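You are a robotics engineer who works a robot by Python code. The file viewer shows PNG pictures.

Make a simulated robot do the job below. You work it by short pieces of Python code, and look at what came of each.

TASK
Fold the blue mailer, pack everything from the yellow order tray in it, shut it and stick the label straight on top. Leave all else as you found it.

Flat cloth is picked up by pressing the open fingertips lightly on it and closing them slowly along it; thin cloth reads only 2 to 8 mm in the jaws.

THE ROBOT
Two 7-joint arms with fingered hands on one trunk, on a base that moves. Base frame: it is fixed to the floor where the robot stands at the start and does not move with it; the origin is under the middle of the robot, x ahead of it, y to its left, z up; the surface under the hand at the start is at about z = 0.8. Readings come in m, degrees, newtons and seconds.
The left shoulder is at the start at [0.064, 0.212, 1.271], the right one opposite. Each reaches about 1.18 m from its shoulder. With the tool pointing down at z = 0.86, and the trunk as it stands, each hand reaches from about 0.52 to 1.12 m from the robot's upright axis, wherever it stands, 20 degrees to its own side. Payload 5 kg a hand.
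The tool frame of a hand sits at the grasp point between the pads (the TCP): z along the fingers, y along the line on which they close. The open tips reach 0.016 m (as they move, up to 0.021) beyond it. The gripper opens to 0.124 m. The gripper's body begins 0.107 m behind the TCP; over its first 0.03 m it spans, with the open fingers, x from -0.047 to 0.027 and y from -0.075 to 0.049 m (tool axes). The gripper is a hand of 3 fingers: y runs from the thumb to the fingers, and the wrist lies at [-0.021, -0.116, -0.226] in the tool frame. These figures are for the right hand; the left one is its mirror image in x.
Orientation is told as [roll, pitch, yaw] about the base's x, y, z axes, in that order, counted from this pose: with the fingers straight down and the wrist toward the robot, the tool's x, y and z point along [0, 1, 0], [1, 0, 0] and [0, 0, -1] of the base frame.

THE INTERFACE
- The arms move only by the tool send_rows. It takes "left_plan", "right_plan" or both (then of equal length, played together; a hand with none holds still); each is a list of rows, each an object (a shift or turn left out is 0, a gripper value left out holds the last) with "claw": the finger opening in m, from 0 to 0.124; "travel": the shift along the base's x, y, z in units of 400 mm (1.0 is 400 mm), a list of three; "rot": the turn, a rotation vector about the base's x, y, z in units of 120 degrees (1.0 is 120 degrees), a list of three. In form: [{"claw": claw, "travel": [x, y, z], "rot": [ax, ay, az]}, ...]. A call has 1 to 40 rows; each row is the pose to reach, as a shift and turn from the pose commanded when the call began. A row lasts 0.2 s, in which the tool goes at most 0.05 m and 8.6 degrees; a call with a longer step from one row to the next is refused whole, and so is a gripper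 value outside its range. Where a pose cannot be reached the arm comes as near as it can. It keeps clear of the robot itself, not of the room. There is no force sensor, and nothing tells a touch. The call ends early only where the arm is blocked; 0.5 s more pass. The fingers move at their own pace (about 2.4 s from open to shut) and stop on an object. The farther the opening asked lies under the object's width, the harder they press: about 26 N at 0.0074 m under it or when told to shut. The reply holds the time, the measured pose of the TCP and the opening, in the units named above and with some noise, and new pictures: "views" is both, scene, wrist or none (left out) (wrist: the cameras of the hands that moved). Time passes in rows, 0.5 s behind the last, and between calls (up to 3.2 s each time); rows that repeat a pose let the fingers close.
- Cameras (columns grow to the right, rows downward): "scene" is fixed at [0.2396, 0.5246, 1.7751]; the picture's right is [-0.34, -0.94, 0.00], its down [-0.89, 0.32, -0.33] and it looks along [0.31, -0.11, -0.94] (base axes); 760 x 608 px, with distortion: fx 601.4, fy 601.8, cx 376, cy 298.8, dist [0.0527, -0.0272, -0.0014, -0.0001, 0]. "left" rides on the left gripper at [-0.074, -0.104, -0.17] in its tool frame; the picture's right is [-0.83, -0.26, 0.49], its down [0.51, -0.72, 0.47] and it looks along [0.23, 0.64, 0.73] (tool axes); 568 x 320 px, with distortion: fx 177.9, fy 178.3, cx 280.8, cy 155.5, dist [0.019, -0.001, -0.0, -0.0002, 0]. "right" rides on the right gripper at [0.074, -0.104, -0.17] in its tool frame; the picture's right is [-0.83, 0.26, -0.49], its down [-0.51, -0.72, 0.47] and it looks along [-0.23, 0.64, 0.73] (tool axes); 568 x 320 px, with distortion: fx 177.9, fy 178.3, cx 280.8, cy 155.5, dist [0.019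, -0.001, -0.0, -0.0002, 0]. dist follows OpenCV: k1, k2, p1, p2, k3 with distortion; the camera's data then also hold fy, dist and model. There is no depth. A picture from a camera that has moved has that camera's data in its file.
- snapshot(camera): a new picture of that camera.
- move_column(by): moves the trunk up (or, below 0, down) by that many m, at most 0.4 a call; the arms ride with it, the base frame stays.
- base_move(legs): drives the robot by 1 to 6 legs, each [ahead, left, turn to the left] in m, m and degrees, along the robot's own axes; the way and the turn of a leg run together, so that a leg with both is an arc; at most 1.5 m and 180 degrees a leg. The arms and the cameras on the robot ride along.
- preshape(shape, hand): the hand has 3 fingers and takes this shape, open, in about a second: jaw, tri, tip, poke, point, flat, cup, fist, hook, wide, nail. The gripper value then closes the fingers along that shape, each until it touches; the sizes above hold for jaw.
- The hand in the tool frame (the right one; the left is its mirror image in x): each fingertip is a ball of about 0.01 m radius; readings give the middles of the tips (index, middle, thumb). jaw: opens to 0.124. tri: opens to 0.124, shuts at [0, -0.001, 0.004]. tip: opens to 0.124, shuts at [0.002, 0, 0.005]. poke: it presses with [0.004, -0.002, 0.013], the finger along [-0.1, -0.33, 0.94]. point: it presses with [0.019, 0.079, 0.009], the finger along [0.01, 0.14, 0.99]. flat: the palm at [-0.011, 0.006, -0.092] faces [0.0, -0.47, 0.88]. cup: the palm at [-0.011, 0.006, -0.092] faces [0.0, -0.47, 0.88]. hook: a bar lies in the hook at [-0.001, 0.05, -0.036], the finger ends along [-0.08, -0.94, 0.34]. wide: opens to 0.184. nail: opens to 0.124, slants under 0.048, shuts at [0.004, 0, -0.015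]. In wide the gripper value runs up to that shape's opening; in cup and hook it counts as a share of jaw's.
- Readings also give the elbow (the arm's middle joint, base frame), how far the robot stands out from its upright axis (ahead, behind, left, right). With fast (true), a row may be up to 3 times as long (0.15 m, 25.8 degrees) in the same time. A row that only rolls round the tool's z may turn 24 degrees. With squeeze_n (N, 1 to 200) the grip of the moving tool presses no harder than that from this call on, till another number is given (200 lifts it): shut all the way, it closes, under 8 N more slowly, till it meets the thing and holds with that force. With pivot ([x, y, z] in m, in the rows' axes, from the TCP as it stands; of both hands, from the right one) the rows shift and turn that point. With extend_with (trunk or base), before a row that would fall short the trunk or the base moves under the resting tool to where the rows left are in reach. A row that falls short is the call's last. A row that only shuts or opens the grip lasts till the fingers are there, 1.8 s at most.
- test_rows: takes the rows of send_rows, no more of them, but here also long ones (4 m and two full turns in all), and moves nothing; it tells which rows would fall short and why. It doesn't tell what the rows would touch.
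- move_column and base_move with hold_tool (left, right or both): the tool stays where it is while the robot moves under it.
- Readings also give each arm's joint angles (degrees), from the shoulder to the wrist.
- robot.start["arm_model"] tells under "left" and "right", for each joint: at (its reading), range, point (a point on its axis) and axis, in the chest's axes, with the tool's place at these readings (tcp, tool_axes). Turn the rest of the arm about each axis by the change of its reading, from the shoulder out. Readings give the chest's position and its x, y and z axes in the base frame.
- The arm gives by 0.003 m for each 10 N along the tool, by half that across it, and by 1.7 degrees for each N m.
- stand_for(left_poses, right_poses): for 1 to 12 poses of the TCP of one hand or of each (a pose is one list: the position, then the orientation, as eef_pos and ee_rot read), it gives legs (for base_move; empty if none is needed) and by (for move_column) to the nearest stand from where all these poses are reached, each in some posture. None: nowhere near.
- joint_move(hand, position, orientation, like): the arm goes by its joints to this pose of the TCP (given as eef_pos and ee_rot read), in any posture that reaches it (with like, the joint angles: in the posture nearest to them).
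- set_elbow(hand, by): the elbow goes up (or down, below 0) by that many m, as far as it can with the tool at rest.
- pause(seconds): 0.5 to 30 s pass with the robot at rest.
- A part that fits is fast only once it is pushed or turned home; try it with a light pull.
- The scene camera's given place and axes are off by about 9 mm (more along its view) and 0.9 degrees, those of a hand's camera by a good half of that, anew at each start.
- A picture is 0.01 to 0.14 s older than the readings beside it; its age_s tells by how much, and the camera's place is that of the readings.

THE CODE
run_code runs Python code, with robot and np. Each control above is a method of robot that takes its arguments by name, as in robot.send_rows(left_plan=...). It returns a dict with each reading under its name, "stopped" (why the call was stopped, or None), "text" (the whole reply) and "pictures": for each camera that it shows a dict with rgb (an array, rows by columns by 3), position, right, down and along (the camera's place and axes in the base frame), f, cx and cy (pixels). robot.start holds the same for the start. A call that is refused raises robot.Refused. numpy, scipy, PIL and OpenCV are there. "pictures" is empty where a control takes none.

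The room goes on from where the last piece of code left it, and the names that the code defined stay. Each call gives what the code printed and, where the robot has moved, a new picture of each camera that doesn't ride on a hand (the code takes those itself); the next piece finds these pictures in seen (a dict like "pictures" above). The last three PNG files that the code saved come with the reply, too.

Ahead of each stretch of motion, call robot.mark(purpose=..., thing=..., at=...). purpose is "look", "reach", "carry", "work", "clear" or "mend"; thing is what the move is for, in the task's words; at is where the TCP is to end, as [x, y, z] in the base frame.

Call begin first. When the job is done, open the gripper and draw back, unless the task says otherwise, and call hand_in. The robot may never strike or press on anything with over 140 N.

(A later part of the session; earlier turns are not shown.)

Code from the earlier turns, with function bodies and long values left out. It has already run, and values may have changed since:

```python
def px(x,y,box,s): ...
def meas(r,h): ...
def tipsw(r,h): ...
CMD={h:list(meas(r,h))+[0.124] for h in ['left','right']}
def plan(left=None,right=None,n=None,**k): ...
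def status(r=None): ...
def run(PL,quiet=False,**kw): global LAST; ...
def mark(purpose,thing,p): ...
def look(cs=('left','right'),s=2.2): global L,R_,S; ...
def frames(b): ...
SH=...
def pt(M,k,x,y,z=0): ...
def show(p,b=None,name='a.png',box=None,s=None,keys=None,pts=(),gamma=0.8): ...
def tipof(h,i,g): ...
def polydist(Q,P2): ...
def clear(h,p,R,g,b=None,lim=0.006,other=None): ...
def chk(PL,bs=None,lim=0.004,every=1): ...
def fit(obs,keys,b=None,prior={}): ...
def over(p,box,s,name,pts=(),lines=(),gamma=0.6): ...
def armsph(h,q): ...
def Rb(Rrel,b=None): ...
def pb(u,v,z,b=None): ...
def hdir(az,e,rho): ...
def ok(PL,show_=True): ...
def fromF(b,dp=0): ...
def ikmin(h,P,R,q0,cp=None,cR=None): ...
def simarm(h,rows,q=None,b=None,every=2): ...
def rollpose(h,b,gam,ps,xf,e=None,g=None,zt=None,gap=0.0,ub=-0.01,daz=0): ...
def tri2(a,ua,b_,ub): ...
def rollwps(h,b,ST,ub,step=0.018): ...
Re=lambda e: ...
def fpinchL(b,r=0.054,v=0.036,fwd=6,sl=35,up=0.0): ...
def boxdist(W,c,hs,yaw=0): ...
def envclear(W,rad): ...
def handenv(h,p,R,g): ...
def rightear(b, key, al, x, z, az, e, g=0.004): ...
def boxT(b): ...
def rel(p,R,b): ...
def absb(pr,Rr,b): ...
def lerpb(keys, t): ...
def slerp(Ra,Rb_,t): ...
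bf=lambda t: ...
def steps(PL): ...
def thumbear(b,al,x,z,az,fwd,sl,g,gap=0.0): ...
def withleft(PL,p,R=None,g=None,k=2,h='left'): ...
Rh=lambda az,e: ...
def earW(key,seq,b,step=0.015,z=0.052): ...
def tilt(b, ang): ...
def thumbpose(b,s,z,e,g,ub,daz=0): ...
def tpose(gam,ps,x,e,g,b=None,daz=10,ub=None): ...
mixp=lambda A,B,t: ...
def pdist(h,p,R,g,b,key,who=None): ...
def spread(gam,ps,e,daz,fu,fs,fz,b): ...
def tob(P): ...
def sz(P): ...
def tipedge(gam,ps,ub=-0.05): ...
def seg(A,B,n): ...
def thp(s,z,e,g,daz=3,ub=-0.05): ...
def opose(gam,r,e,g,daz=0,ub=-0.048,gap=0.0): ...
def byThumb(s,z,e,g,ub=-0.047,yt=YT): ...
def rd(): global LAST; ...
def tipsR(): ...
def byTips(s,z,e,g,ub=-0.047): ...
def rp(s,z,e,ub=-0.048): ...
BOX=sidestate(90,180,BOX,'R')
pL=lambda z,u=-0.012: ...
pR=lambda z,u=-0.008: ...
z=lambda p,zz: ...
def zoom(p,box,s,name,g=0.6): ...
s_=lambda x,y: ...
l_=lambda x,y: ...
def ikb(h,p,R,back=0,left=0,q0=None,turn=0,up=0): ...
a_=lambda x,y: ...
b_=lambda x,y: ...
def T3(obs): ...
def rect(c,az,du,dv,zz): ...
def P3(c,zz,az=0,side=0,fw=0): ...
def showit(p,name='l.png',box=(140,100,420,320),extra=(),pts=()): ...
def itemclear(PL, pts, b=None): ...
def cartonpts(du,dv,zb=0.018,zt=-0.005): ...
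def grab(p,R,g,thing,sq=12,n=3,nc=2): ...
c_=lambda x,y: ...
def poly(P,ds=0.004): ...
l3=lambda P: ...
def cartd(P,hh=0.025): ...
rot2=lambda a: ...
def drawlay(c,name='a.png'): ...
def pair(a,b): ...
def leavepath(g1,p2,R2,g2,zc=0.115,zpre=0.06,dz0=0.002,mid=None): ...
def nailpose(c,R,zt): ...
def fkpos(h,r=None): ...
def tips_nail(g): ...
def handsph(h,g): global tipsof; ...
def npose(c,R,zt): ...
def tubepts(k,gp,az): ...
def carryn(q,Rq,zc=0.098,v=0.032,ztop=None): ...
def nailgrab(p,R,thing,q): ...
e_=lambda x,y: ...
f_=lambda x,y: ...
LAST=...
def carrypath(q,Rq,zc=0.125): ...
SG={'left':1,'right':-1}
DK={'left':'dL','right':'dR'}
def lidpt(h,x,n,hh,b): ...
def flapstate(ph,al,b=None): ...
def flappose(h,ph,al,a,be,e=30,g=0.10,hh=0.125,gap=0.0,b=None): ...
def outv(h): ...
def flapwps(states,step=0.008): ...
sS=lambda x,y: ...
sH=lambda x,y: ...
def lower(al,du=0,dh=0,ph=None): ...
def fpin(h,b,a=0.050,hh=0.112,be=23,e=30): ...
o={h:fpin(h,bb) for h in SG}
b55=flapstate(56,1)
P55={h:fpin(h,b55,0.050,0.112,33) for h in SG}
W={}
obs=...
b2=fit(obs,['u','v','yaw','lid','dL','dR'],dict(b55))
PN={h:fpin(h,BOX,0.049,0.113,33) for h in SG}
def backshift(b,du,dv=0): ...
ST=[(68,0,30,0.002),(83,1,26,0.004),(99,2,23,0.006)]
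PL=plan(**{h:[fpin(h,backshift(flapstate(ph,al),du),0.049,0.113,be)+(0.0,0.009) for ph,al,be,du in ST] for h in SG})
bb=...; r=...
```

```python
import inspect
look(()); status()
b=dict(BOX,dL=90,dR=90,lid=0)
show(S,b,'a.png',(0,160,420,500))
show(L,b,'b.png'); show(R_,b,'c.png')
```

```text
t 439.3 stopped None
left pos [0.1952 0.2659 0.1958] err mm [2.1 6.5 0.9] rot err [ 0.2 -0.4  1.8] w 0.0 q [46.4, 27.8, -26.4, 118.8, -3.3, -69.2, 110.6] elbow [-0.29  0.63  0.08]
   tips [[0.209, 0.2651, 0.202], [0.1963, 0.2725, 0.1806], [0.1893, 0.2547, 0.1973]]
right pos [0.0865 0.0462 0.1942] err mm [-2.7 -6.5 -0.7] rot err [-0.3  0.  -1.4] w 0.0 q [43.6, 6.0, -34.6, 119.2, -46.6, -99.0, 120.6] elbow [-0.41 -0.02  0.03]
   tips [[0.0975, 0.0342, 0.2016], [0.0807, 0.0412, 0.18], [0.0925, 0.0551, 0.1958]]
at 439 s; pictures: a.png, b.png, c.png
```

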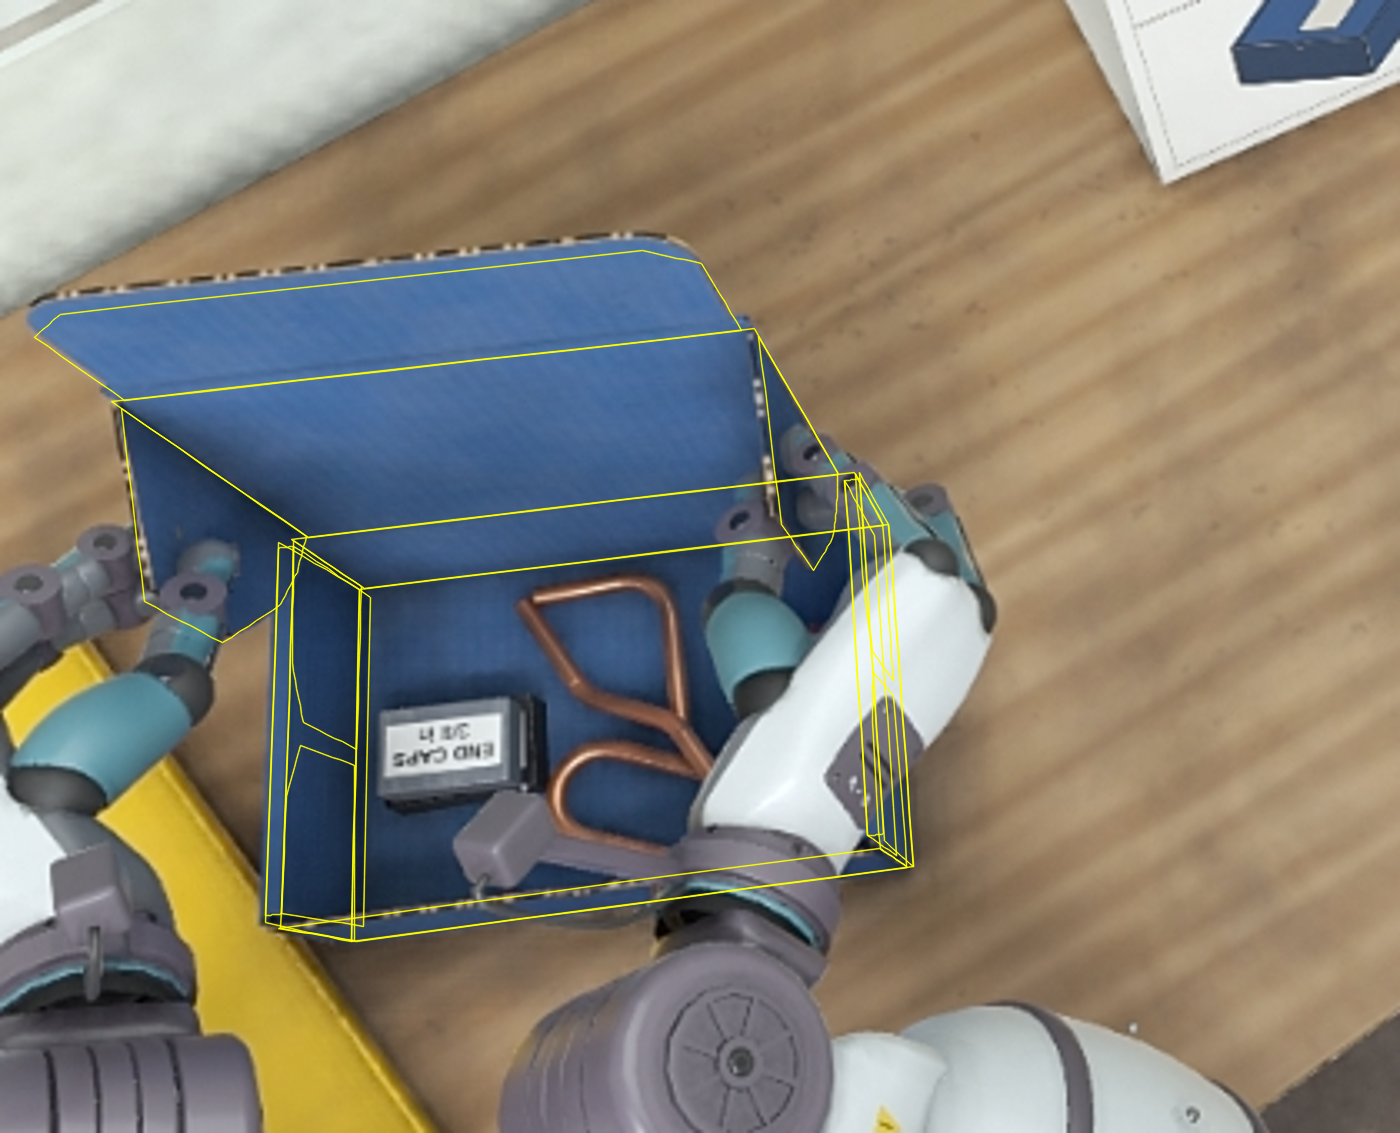

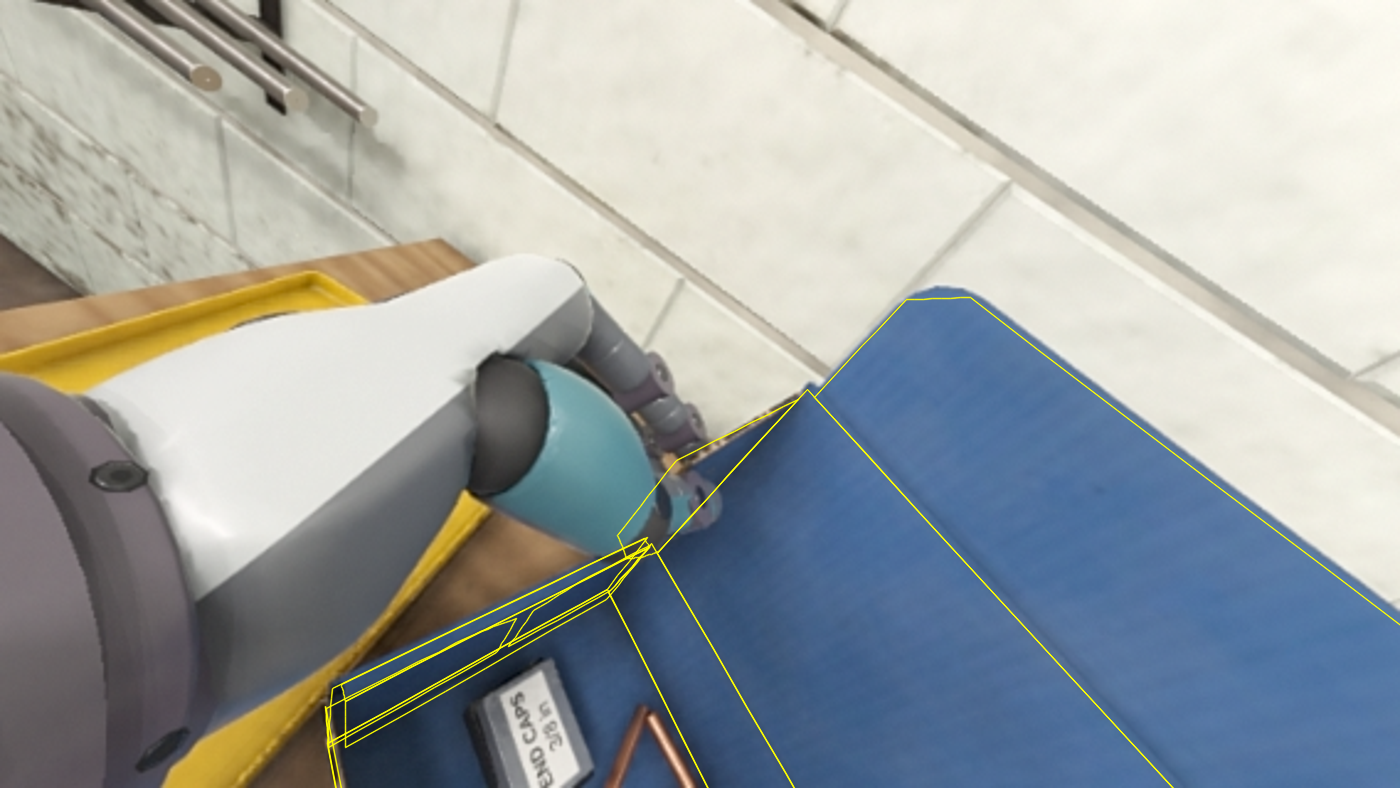

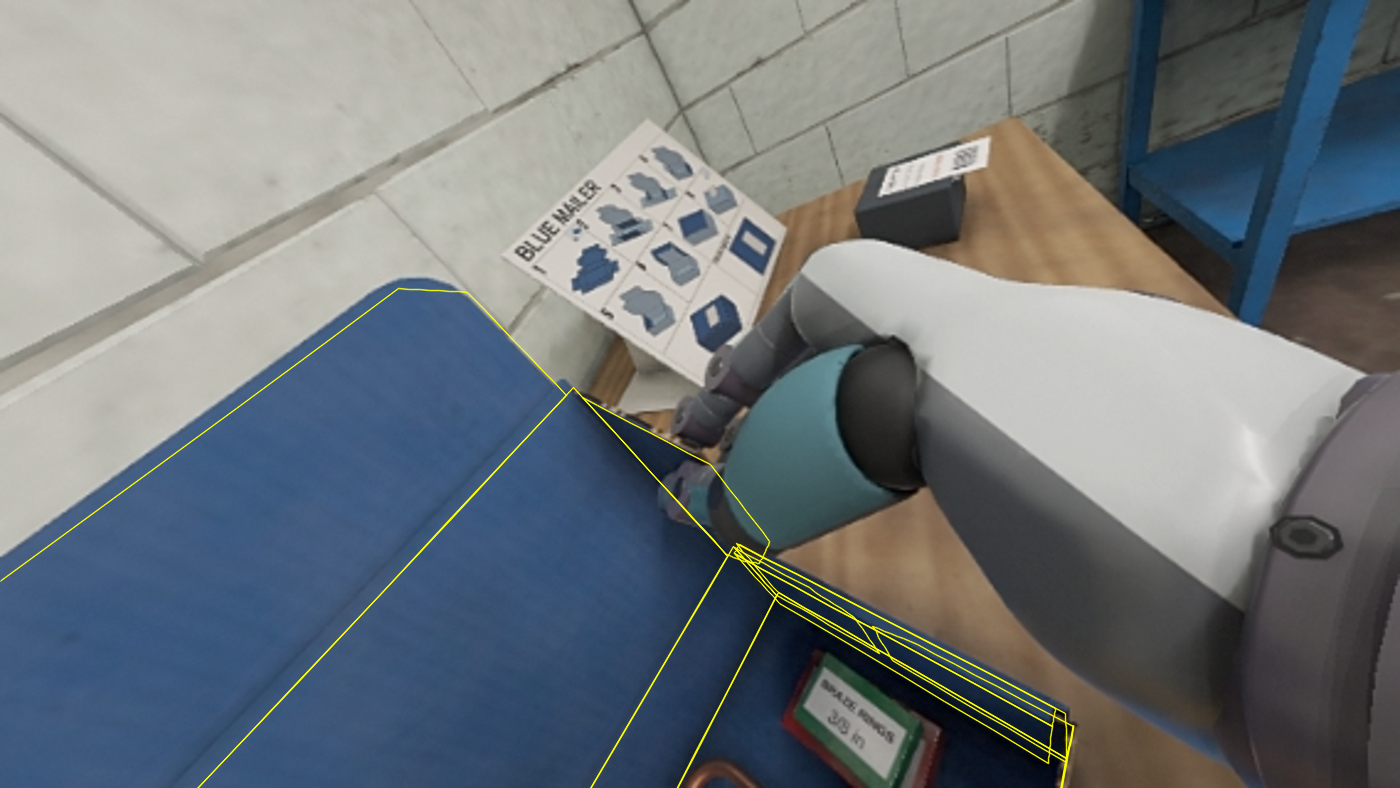

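```python
show(S,b,'a.png',(0,220,140,360),s=9,keys=['dL','lid','sL'])
show(S,b,'b.png',(180,220,320,360),s=9,keys=['dR','lid','sR'])
```

```text
at 439 s; pictures: a.png, b.png
```

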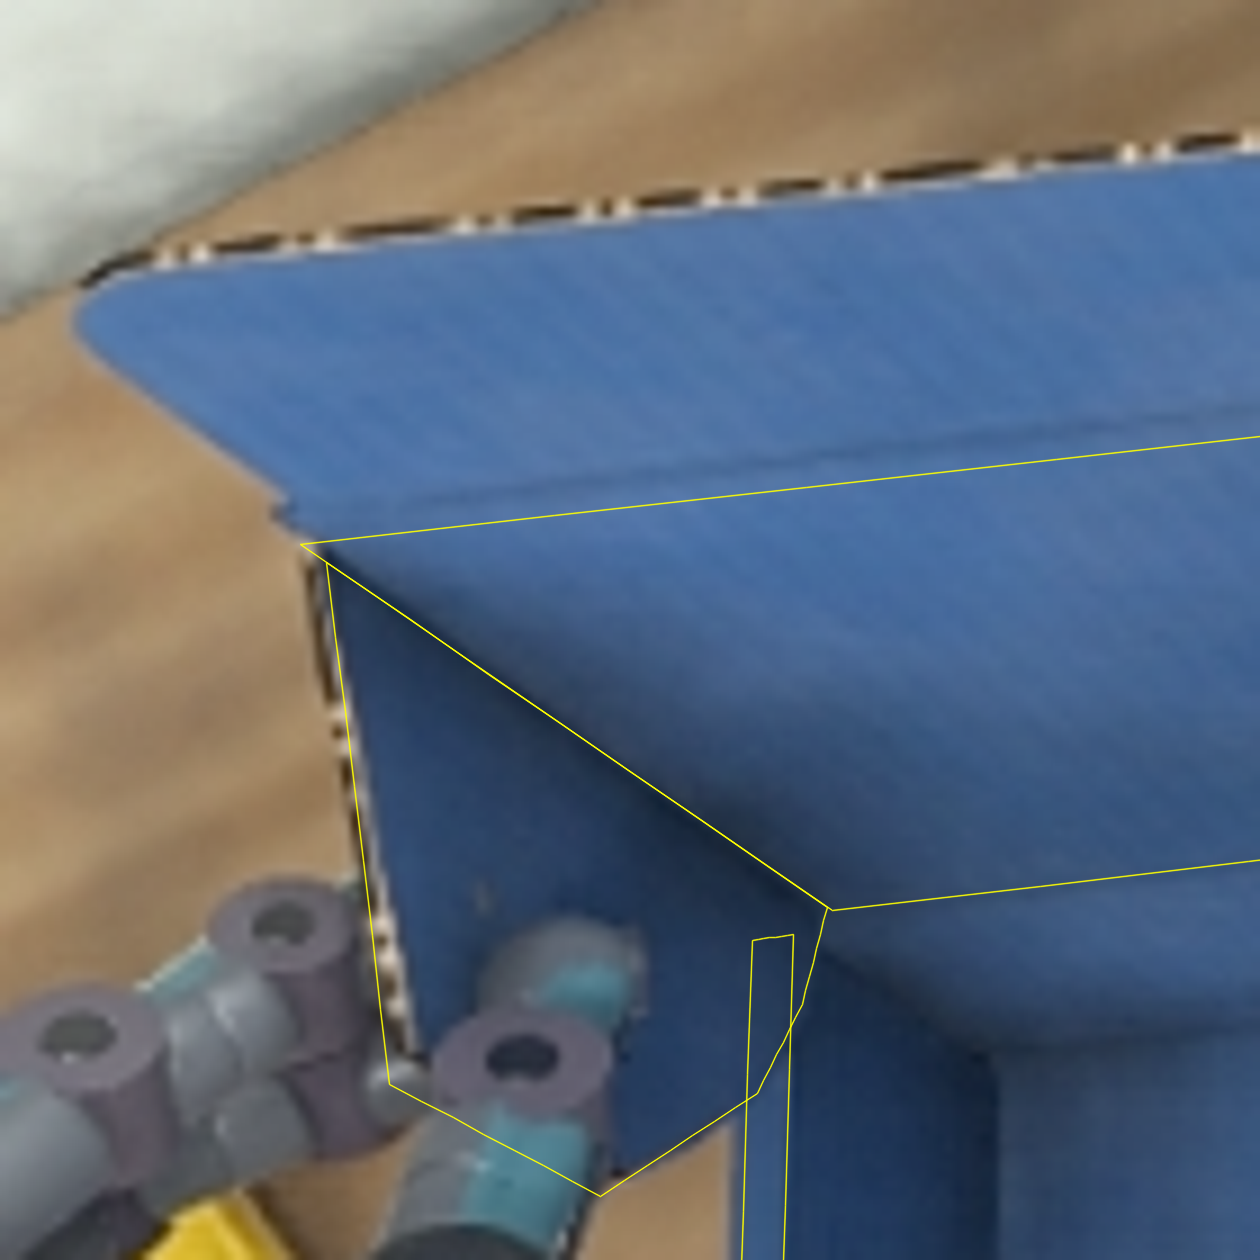

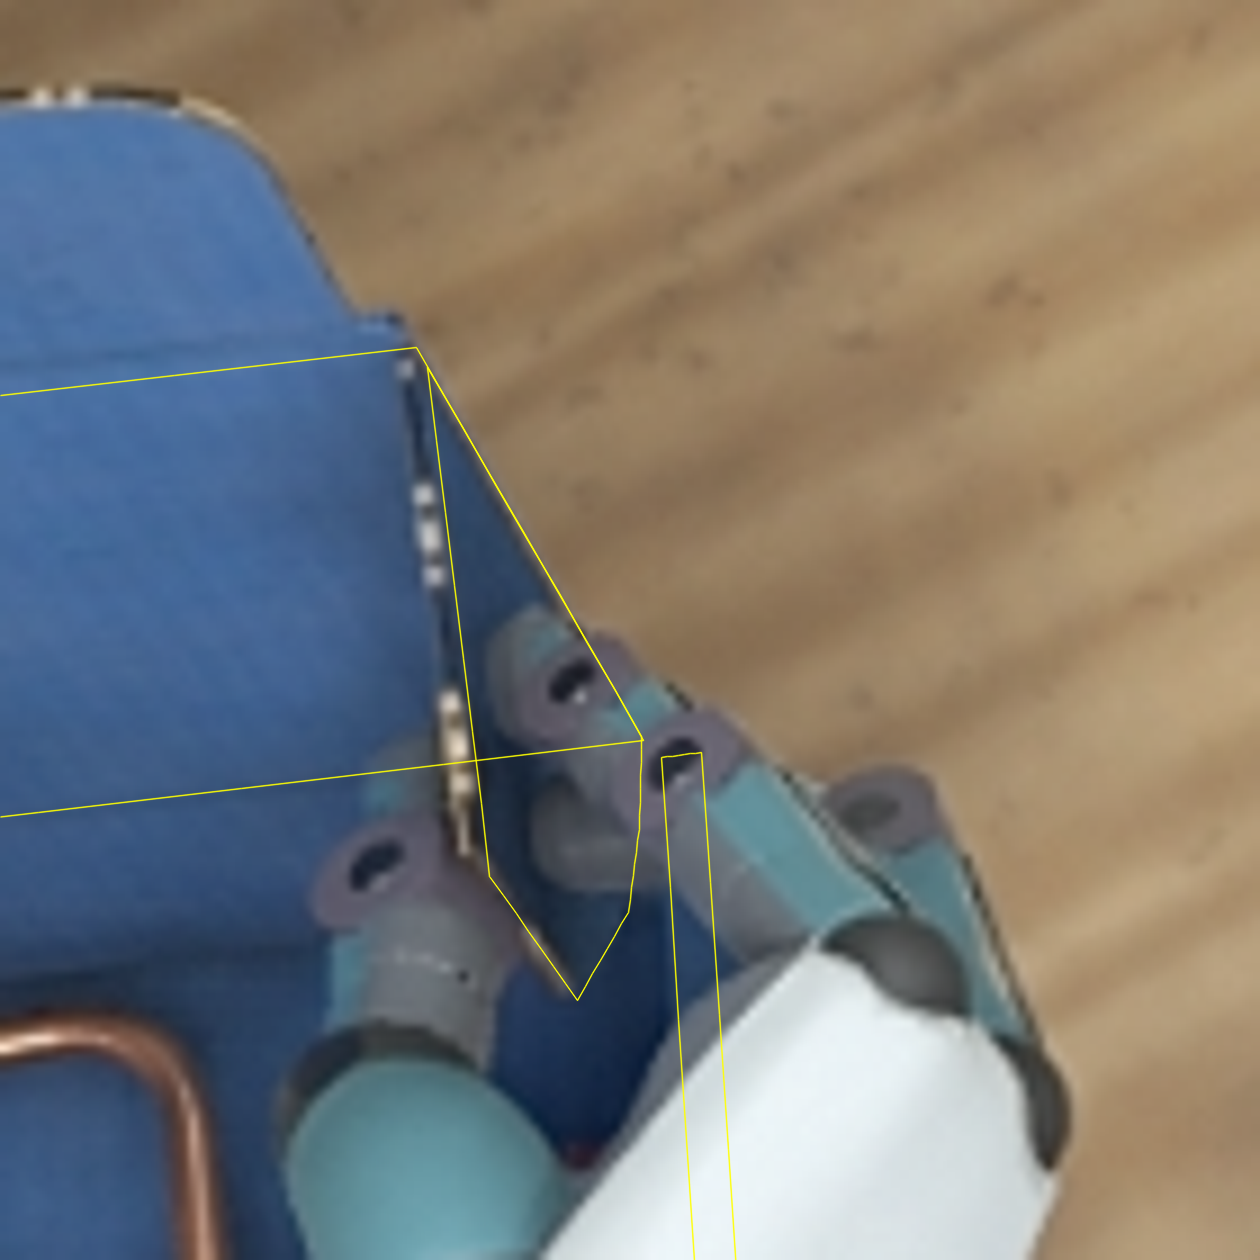

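```python
zl=lambda x,y:px(x,y,(0,220,140,360),9); zr=lambda x,y:px(x,y,(180,220,320,360),9)
obs=[(S,('lid',0.169,0.122),zl(274,514)),(S,('lid',0.169,-0.122),zr(398,315)),
(S,('dL',0.071,-0.137),zl(415,1062)),(S,('dL',0.071,-0.075),zl(620,1178)),
(S,('dR',0.071,0.137),zr(465,852)),(S,('dR',0.071,0.075),zr(572,1000)),
(S,('oL',0.081,0.087),sS(263,922)),(S,('oR',0.081,-0.087),sS(886,858)),
(L,('lid',0.169,0.122),sH(810,383)),(R_,('lid',0.169,-0.122),sH(566,380)),
(L,('oL',0.081,0.087),sH(330,690)),(R_,('oR',0.081,-0.087),sH(1066,712))]
M=frames(BOX)
for q in [('oL',0.081,0.087),('oL',0.081,-0.087),('oR',0.081,-0.087)]: print(q,tob(pt(M,*q)).round(3))
b=fit(obs,['u','v','yaw','lid','dL','dR'],dict(BOX,dL=90,dR=90))
show(S,b,'a.png',(0,160,420,500))
for h in SG:
    T=tipsw(LAST,h); M=frames(b); print(h,((T-M[DK[h]][:3,3])@M[DK[h]][:3,:3]).round(4), [tob(t).round(4) for t in T])
```

```text
('oL', 0.081, 0.087) [-0.087  0.135  0.082]
('oL', 0.081, -0.087) [0.087 0.135 0.082]
('oR', 0.081, -0.087) [-0.087 -0.132  0.082]
{'u': 0.1051, 'v': 0.175, 'yaw': -26.6, 'lid': -1.8, 'dL': 93.9, 'dR': 90.8} res [2.4 1.3 0.9 0.3 0.9 1.8 1.2 4.8 1.8 3.3 0.8 1.7]
left [[ 0.0401 -0.1193 -0.0078]
 [ 0.0537 -0.0973 -0.0097]
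 [ 0.0541 -0.1141  0.0094]] [array([0.0514, 0.1279, 0.202 ]), array([0.0368, 0.1288, 0.1806]), array([0.0385, 0.1098, 0.1973])]
right [[ 0.0369  0.1192 -0.0079]
 [ 0.0541  0.0967 -0.0094]
 [ 0.0507  0.1127  0.0083]] [array([ 0.0555, -0.1285,  0.2016]), array([ 0.0374, -0.1298,  0.18  ]), array([ 0.0417, -0.1121,  0.1958])]
at 439 s; pictures: a.png
```

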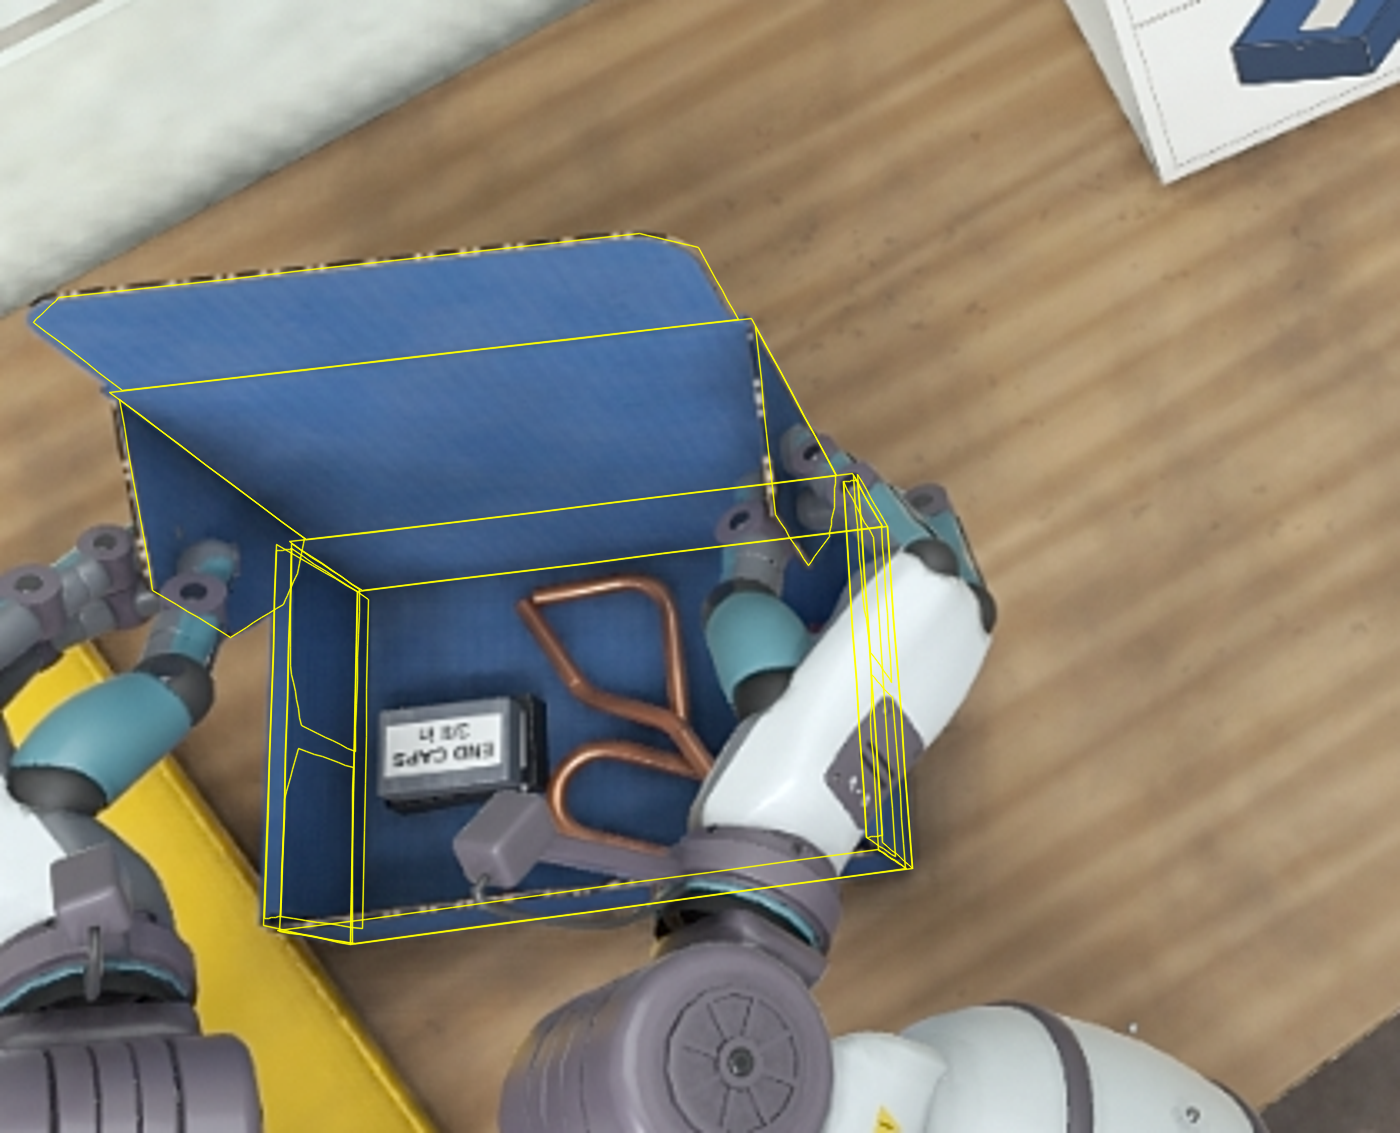

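```python
BOX.update(b)
MP={h:meas(LAST,h) for h in SG}
M0=frames(BOX)
TIP={h:((MP[h][0]+MP[h][1]@np.array([0,0,0.004]))-M0[DK[h]][:3,3])@M0[DK[h]][:3,:3] for h in SG}
print(TIP)
for al in [-1.8,10,20,30,40,45,50,55]:
    bb=dict(BOX,lid=al); M=frames(bb)
    for h in SG:
        p=MP[h][0]+pt(M,DK[h],*TIP[h])-pt(M0,DK[h],*TIP[h]); R=MP[h][1]
        C,rad,nm=handsph(h,0.0); Q=((C@R.T+p)-M[DK[h]][:3,3])@M[DK[h]][:3,:3]; d=polydist(Q,SH[DK[h]])-rad-0.001
        i=np.argsort(d)[:4]
        print(al,h,[(nm[j],round(d[j]*1000,1),(Q[j]*1000).round().tolist()) for j in i],{k:v for k,v in clear(h,p,R,0,bb,0.008).items() if k!=DK[h]})
```

```text
{'left': array([ 0.04967553, -0.11076663, -0.00169502]), 'right': array([ 0.04855106,  0.1092073 , -0.00102516])}
-1.8 left [('thumb', np.float64(-4.6), [54.0, -113.0, 8.0]), ('thumb', np.float64(-3.7), [60.0, -115.0, 9.0]), ('thumb', np.float64(-2.7), [65.0, -117.0, 10.0]), ('index', np.float64(-2.3), [41.0, -119.0, -9.0])] {}
-1.8 right [('thumb', np.float64(-3.7), [53.0, 111.0, 9.0]), ('index', np.float64(-2.6), [41.0, 117.0, -8.0]), ('thumb', np.float64(-2.5), [58.0, 113.0, 10.0]), ('thumb', np.float64(-1.3), [63.0, 116.0, 12.0])] {}
10 left [('thumb', np.float64(-4.6), [54.0, -113.0, 8.0]), ('thumb', np.float64(-3.6), [59.0, -117.0, 9.0]), ('thumb', np.float64(-2.6), [63.0, -120.0, 10.0]), ('index', np.float64(-2.4), [40.0, -117.0, -9.0])] {}
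10 right [('thumb', np.float64(-3.7), [52.0, 112.0, 9.0]), ('index', np.float64(-2.6), [39.0, 115.0, -8.0]), ('thumb', np.float64(-2.5), [57.0, 115.0, 10.0]), ('thumb', np.float64(-1.3), [62.0, 119.0, 12.0])] {}
20 left [('thumb', np.float64(-4.6), [53.0, -114.0, 8.0]), ('thumb', np.float64(-3.5), [57.0, -118.0, 9.0]), ('index', np.float64(-2.5), [39.0, -115.0, -9.0]), ('thumb', np.float64(-2.5), [62.0, -122.0, 11.0])] {}
20 right [('thumb', np.float64(-3.7), [51.0, 112.0, 9.0]), ('index', np.float64(-2.6), [38.0, 114.0, -8.0]), ('thumb', np.float64(-2.5), [56.0, 117.0, 10.0]), ('thumb', np.float64(-1.2), [60.0, 121.0, 12.0])] {}
30 left [('thumb', np.float64(-4.5), [53.0, -114.0, 8.0]), ('thumb', np.float64(-3.4), [56.0, -119.0, 9.0]), ('index', np.float64(-2.5), [38.0, -113.0, -8.0]), ('thumb', np.float64(-2.3), [59.0, -124.0, 11.0])] {}
30 right [('thumb', np.float64(-3.7), [51.0, 113.0, 9.0]), ('index', np.float64(-2.6), [38.0, 112.0, -8.0]), ('thumb', np.float64(-2.5), [54.0, 118.0, 10.0]), ('thumb', np.float64(-1.2), [58.0, 122.0, 12.0])] {}
40 left [('thumb', np.float64(-4.5), [52.0, -115.0, 8.0]), ('thumb', np.float64(-3.3), [54.0, -120.0, 9.0]), ('index', np.float64(-2.6), [38.0, -111.0, -8.0]), ('thumb', np.float64(-2.2), [57.0, -125.0, 11.0])] {}
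40 right [('thumb', np.float64(-3.7), [50.0, 113.0, 9.0]), ('index', np.float64(-2.6), [37.0, 110.0, -8.0]), ('thumb', np.float64(-2.4), [53.0, 118.0, 10.0]), ('thumb', np.float64(-1.2), [55.0, 124.0, 12.0])] {}
45 left [('thumb', np.float64(-4.5), [51.0, -115.0, 8.0]), ('thumb', np.float64(-3.3), [54.0, -120.0, 9.0]), ('index', np.float64(-2.6), [38.0, -110.0, -8.0]), ('thumb', np.float64(-2.1), [56.0, -126.0, 11.0])] {}
45 right [('thumb', np.float64(-3.7), [50.0, 113.0, 9.0]), ('index', np.float64(-2.6), [37.0, 109.0, -8.0]), ('thumb', np.float64(-2.4), [52.0, 119.0, 10.0]), ('thumb', np.float64(-1.1), [54.0, 124.0, 12.0])] {}
50 left [('thumb', np.float64(-4.4), [51.0, -115.0, 8.0]), ('thumb', np.float64(-3.2), [53.0, -121.0, 10.0]), ('index', np.float64(-2.6), [38.0, -109.0, -8.0]), ('thumb', np.float64(-2.0), [54.0, -126.0, 11.0])] {}
50 right [('thumb', np.float64(-3.7), [49.0, 113.0, 9.0]), ('index', np.float64(-2.6), [38.0, 108.0, -8.0]), ('thumb', np.float64(-2.4), [51.0, 119.0, 10.0]), ('thumb', np.float64(-1.1), [53.0, 125.0, 12.0])] {}
55 left [('thumb', np.float64(-4.4), [51.0, -115.0, 8.0]), ('thumb', np.float64(-3.2), [52.0, -121.0, 10.0]), ('index', np.float64(-2.5), [38.0, -109.0, -8.0]), ('thumb', np.float64(-1.9), [53.0, -126.0, 11.0])] {'eFL': ('middle', 2), 'oL': ('middle', -2), 'sL': ('middle', -2), 'iL': ('middle', -1)}
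55 right [('thumb', np.float64(-3.7), [49.0, 113.0, 9.0]), ('index', np.float64(-2.6), [38.0, 107.0, -8.0]), ('thumb', np.float64(-2.4), [50.0, 119.0, 10.0]), ('thumb', np.float64(-1.1), [51.0, 125.0, 12.0])] {'eFR': ('middle', 3), 'oR': ('middle', -2), 'sR': ('middle', -2), 'iR': ('middle', 2)}
at 439 s; pictures: none, as the robot has not moved
```

```python
C0={h:[CMD[h][0].copy(),CMD[h][1].copy()] for h in SG}; B0=dict(BOX)
def arc(al,du=0,dz=0,dv=0):
    bb=backshift(dict(B0,lid=al),du); M=frames(bb); M0=frames(B0)
    return {h:(C0[h][0]+pt(M,DK[h],*TIP[h])-pt(M0,DK[h],*TIP[h])+np.array([0,0,dz])+dv*outv(h),C0[h][1],0.0,0.007) for h in SG}
W=[arc(1,0.002,-0.002),arc(8,0.003,-0.003),arc(16,0.004,-0.003),arc(24,0.005,-0.003)]
PL=plan(left=[w['left'] for w in W],right=[w['right'] for w in W]); print(len(PL['left']),ok(PL))
for h in SG: simarm(h,PL[h],b=dict(BOX,lid=24),every=4)
mark('work','blue mailer lid',W[-1]['right'][0]); run(PL)
look(()); bb=backshift(dict(B0,lid=24),0.005)
show(S,bb,'a.png',(0,160,420,500)); show(L,bb,'b.png'); show(R_,bb,'c.png')
```

```text
every row is in reach
8 True
0 [0.189 0.261 0.19 ] [ 46  28 -27 119  -2 -68 110] 0.0 0.0 el [-0.3   0.64  0.08] env 54 box 186
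4 [0.17  0.271 0.175] [ 43  30 -26 121  -3 -67 111] 0.0 0.0 el [-0.32  0.65  0.08] env 67 box 197
7 [0.158 0.277 0.161] [ 40  30 -26 122  -4 -66 112] 0.0 0.0 el [-0.33  0.66  0.07] env 65 box 202
0 [0.085 0.055 0.19 ] [ 43   6 -35 119 -46 -98 121] 0.0 0.0 el [-0.41 -0.02  0.03] env 101 box 138
4 [0.067 0.064 0.175] [ 41   6 -37 121 -48 -98 122] 0.0 0.0 el [-0.43 -0.02  0.02] env 94 box 149
7 [0.054 0.07  0.162] [ 39   7 -38 121 -49 -98 123] 0.0 0.0 el [-0.45 -0.02  0.01] env 90 box 157
["left joints allow a turn about the tool's z of: [330.0, -100.0]", "right joints allow a turn about the tool's z of: [80.0, -360.0]"]
t 441.4 stopped None
left pos [0.1597 0.2824 0.164 ] err mm [2.  5.3 2.9] rot err [-0.4 -0.6  1.9] w 0.0 q [39.7, 29.8, -25.6, 122.2, -5.9, -66.4, 113.1] elbow [-0.34  0.66  0.07]
   tips [[0.1766, 0.2795, 0.1736], [0.1598, 0.2883, 0.1485], [0.1538, 0.2713, 0.1655]]
right pos [0.0495 0.0642 0.1649] err mm [-4.8 -5.9  3.2] rot err [-0.7 -0.5 -1.2] w 0.0 q [38.7, 6.8, -37.7, 121.3, -50.3, -98.6, 123.6] elbow [-0.45 -0.02  0.01]
   tips [[0.0587, 0.0521, 0.1701], [0.044, 0.0574, 0.1491], [0.0548, 0.0725, 0.1667]]
at 441 s; pictures: scene, a.png, b.png, c.png
```

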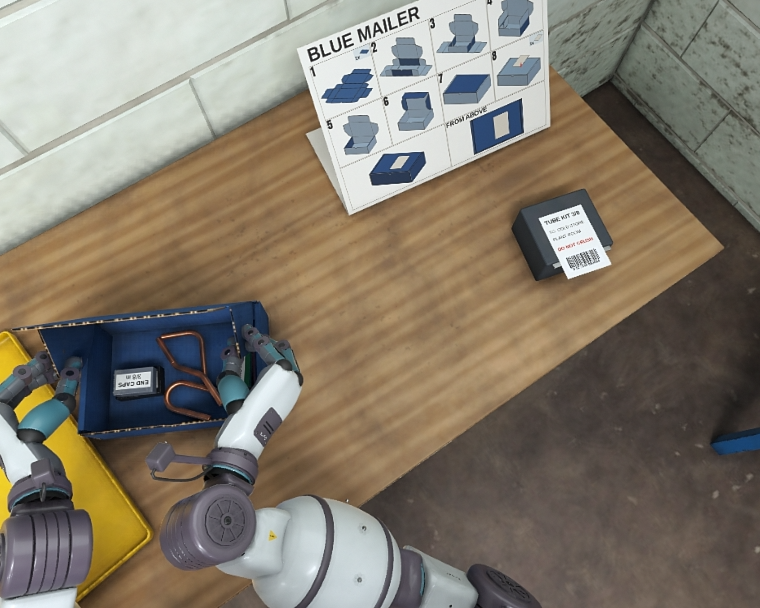

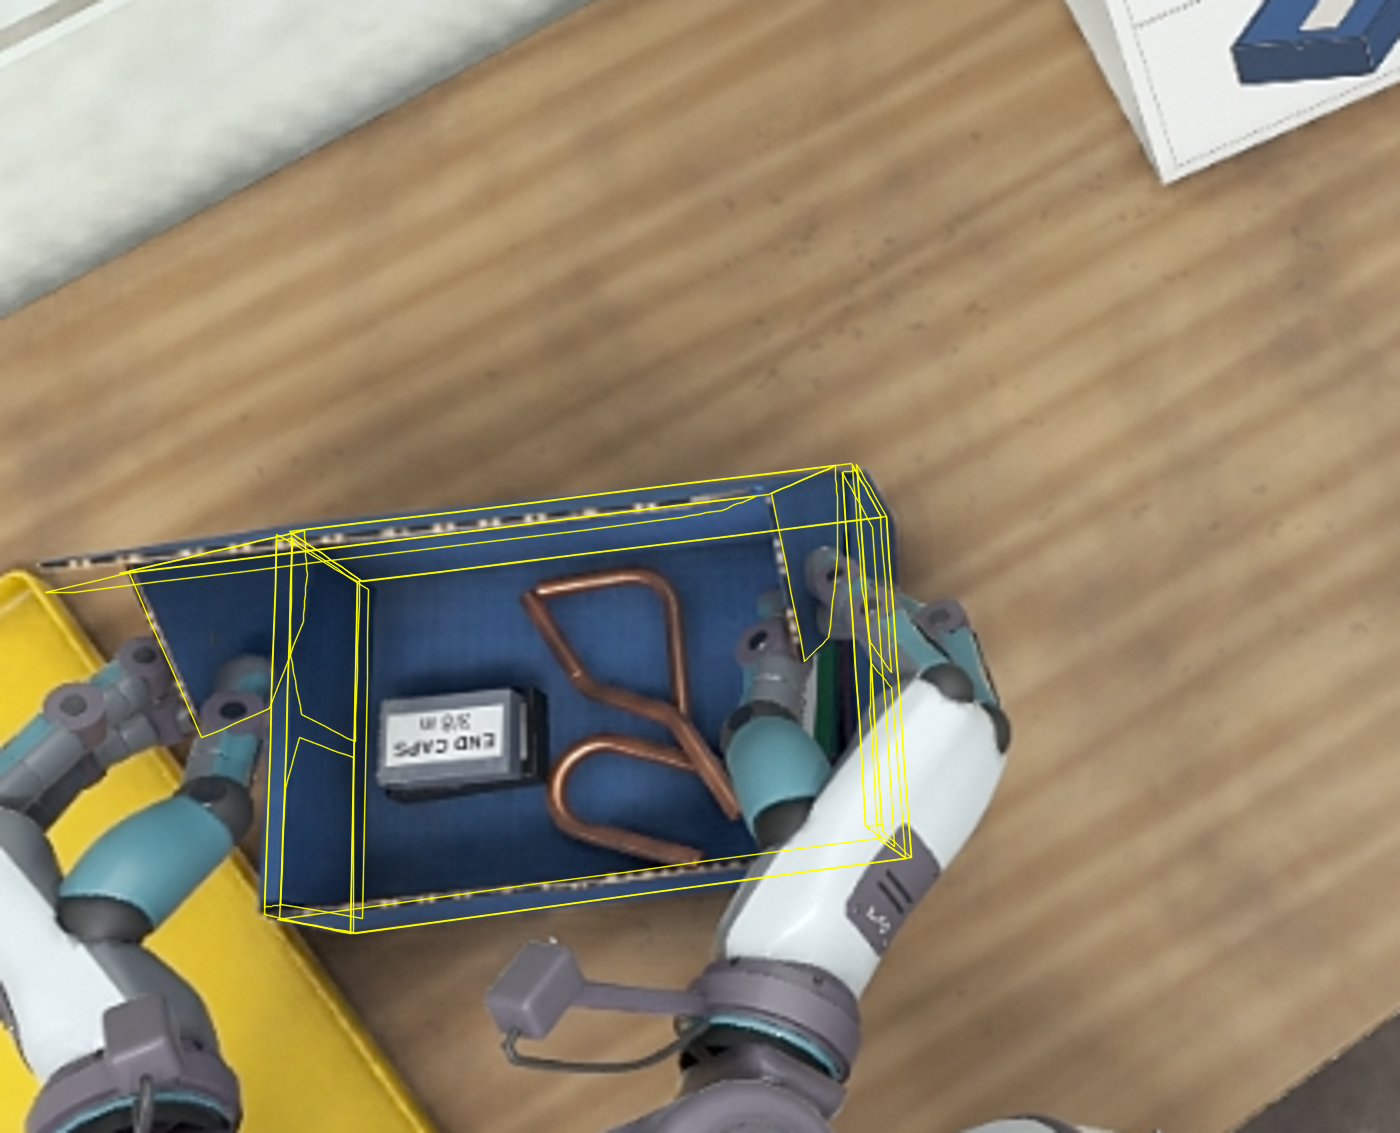

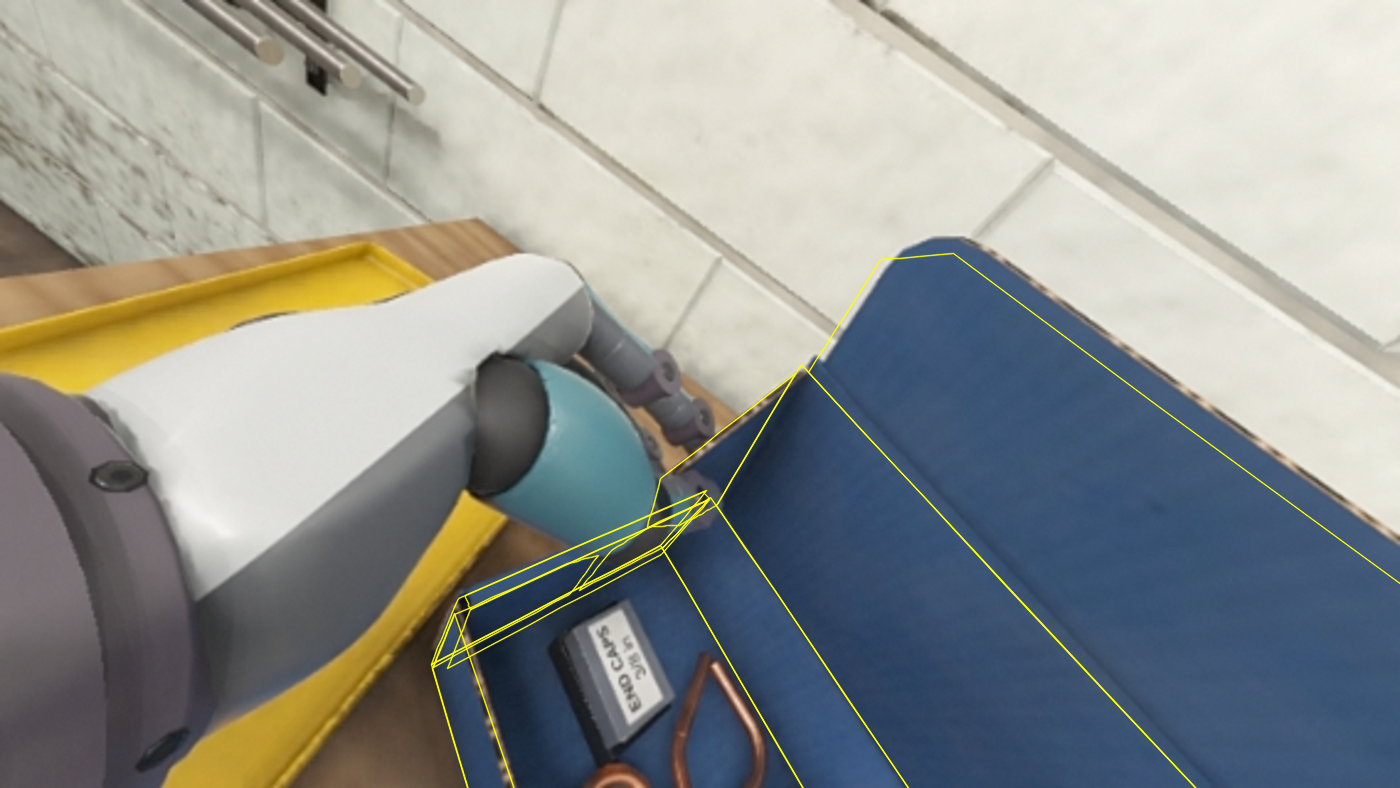

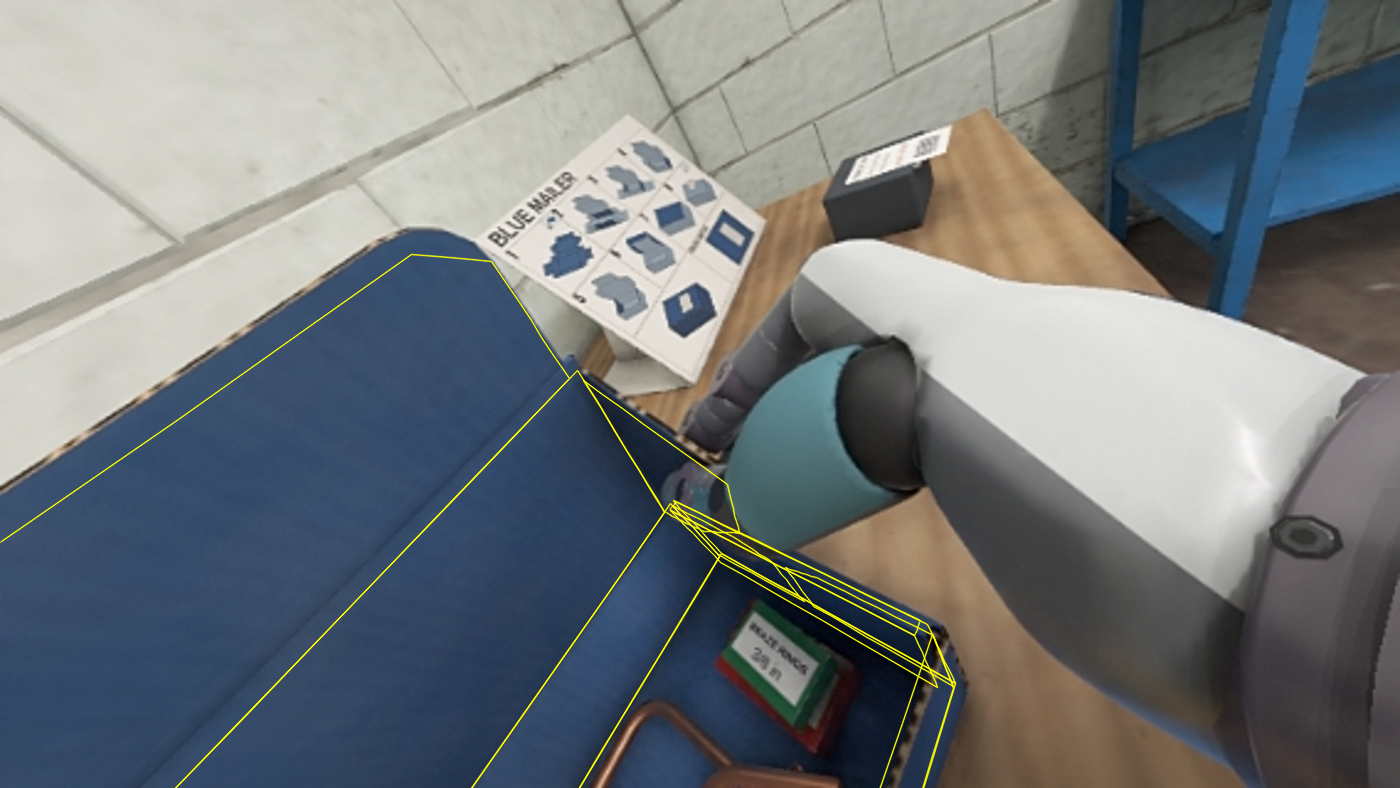

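```python
over(S,(0,290,140,400),10,'a.png',gamma=0.6); over(S,(190,270,310,400),10,'b.png',gamma=0.6)
over(R_,(210,130,410,300),7,'c.png',gamma=0.6)
```

```text
at 441 s; pictures: a.png, b.png, c.png
```

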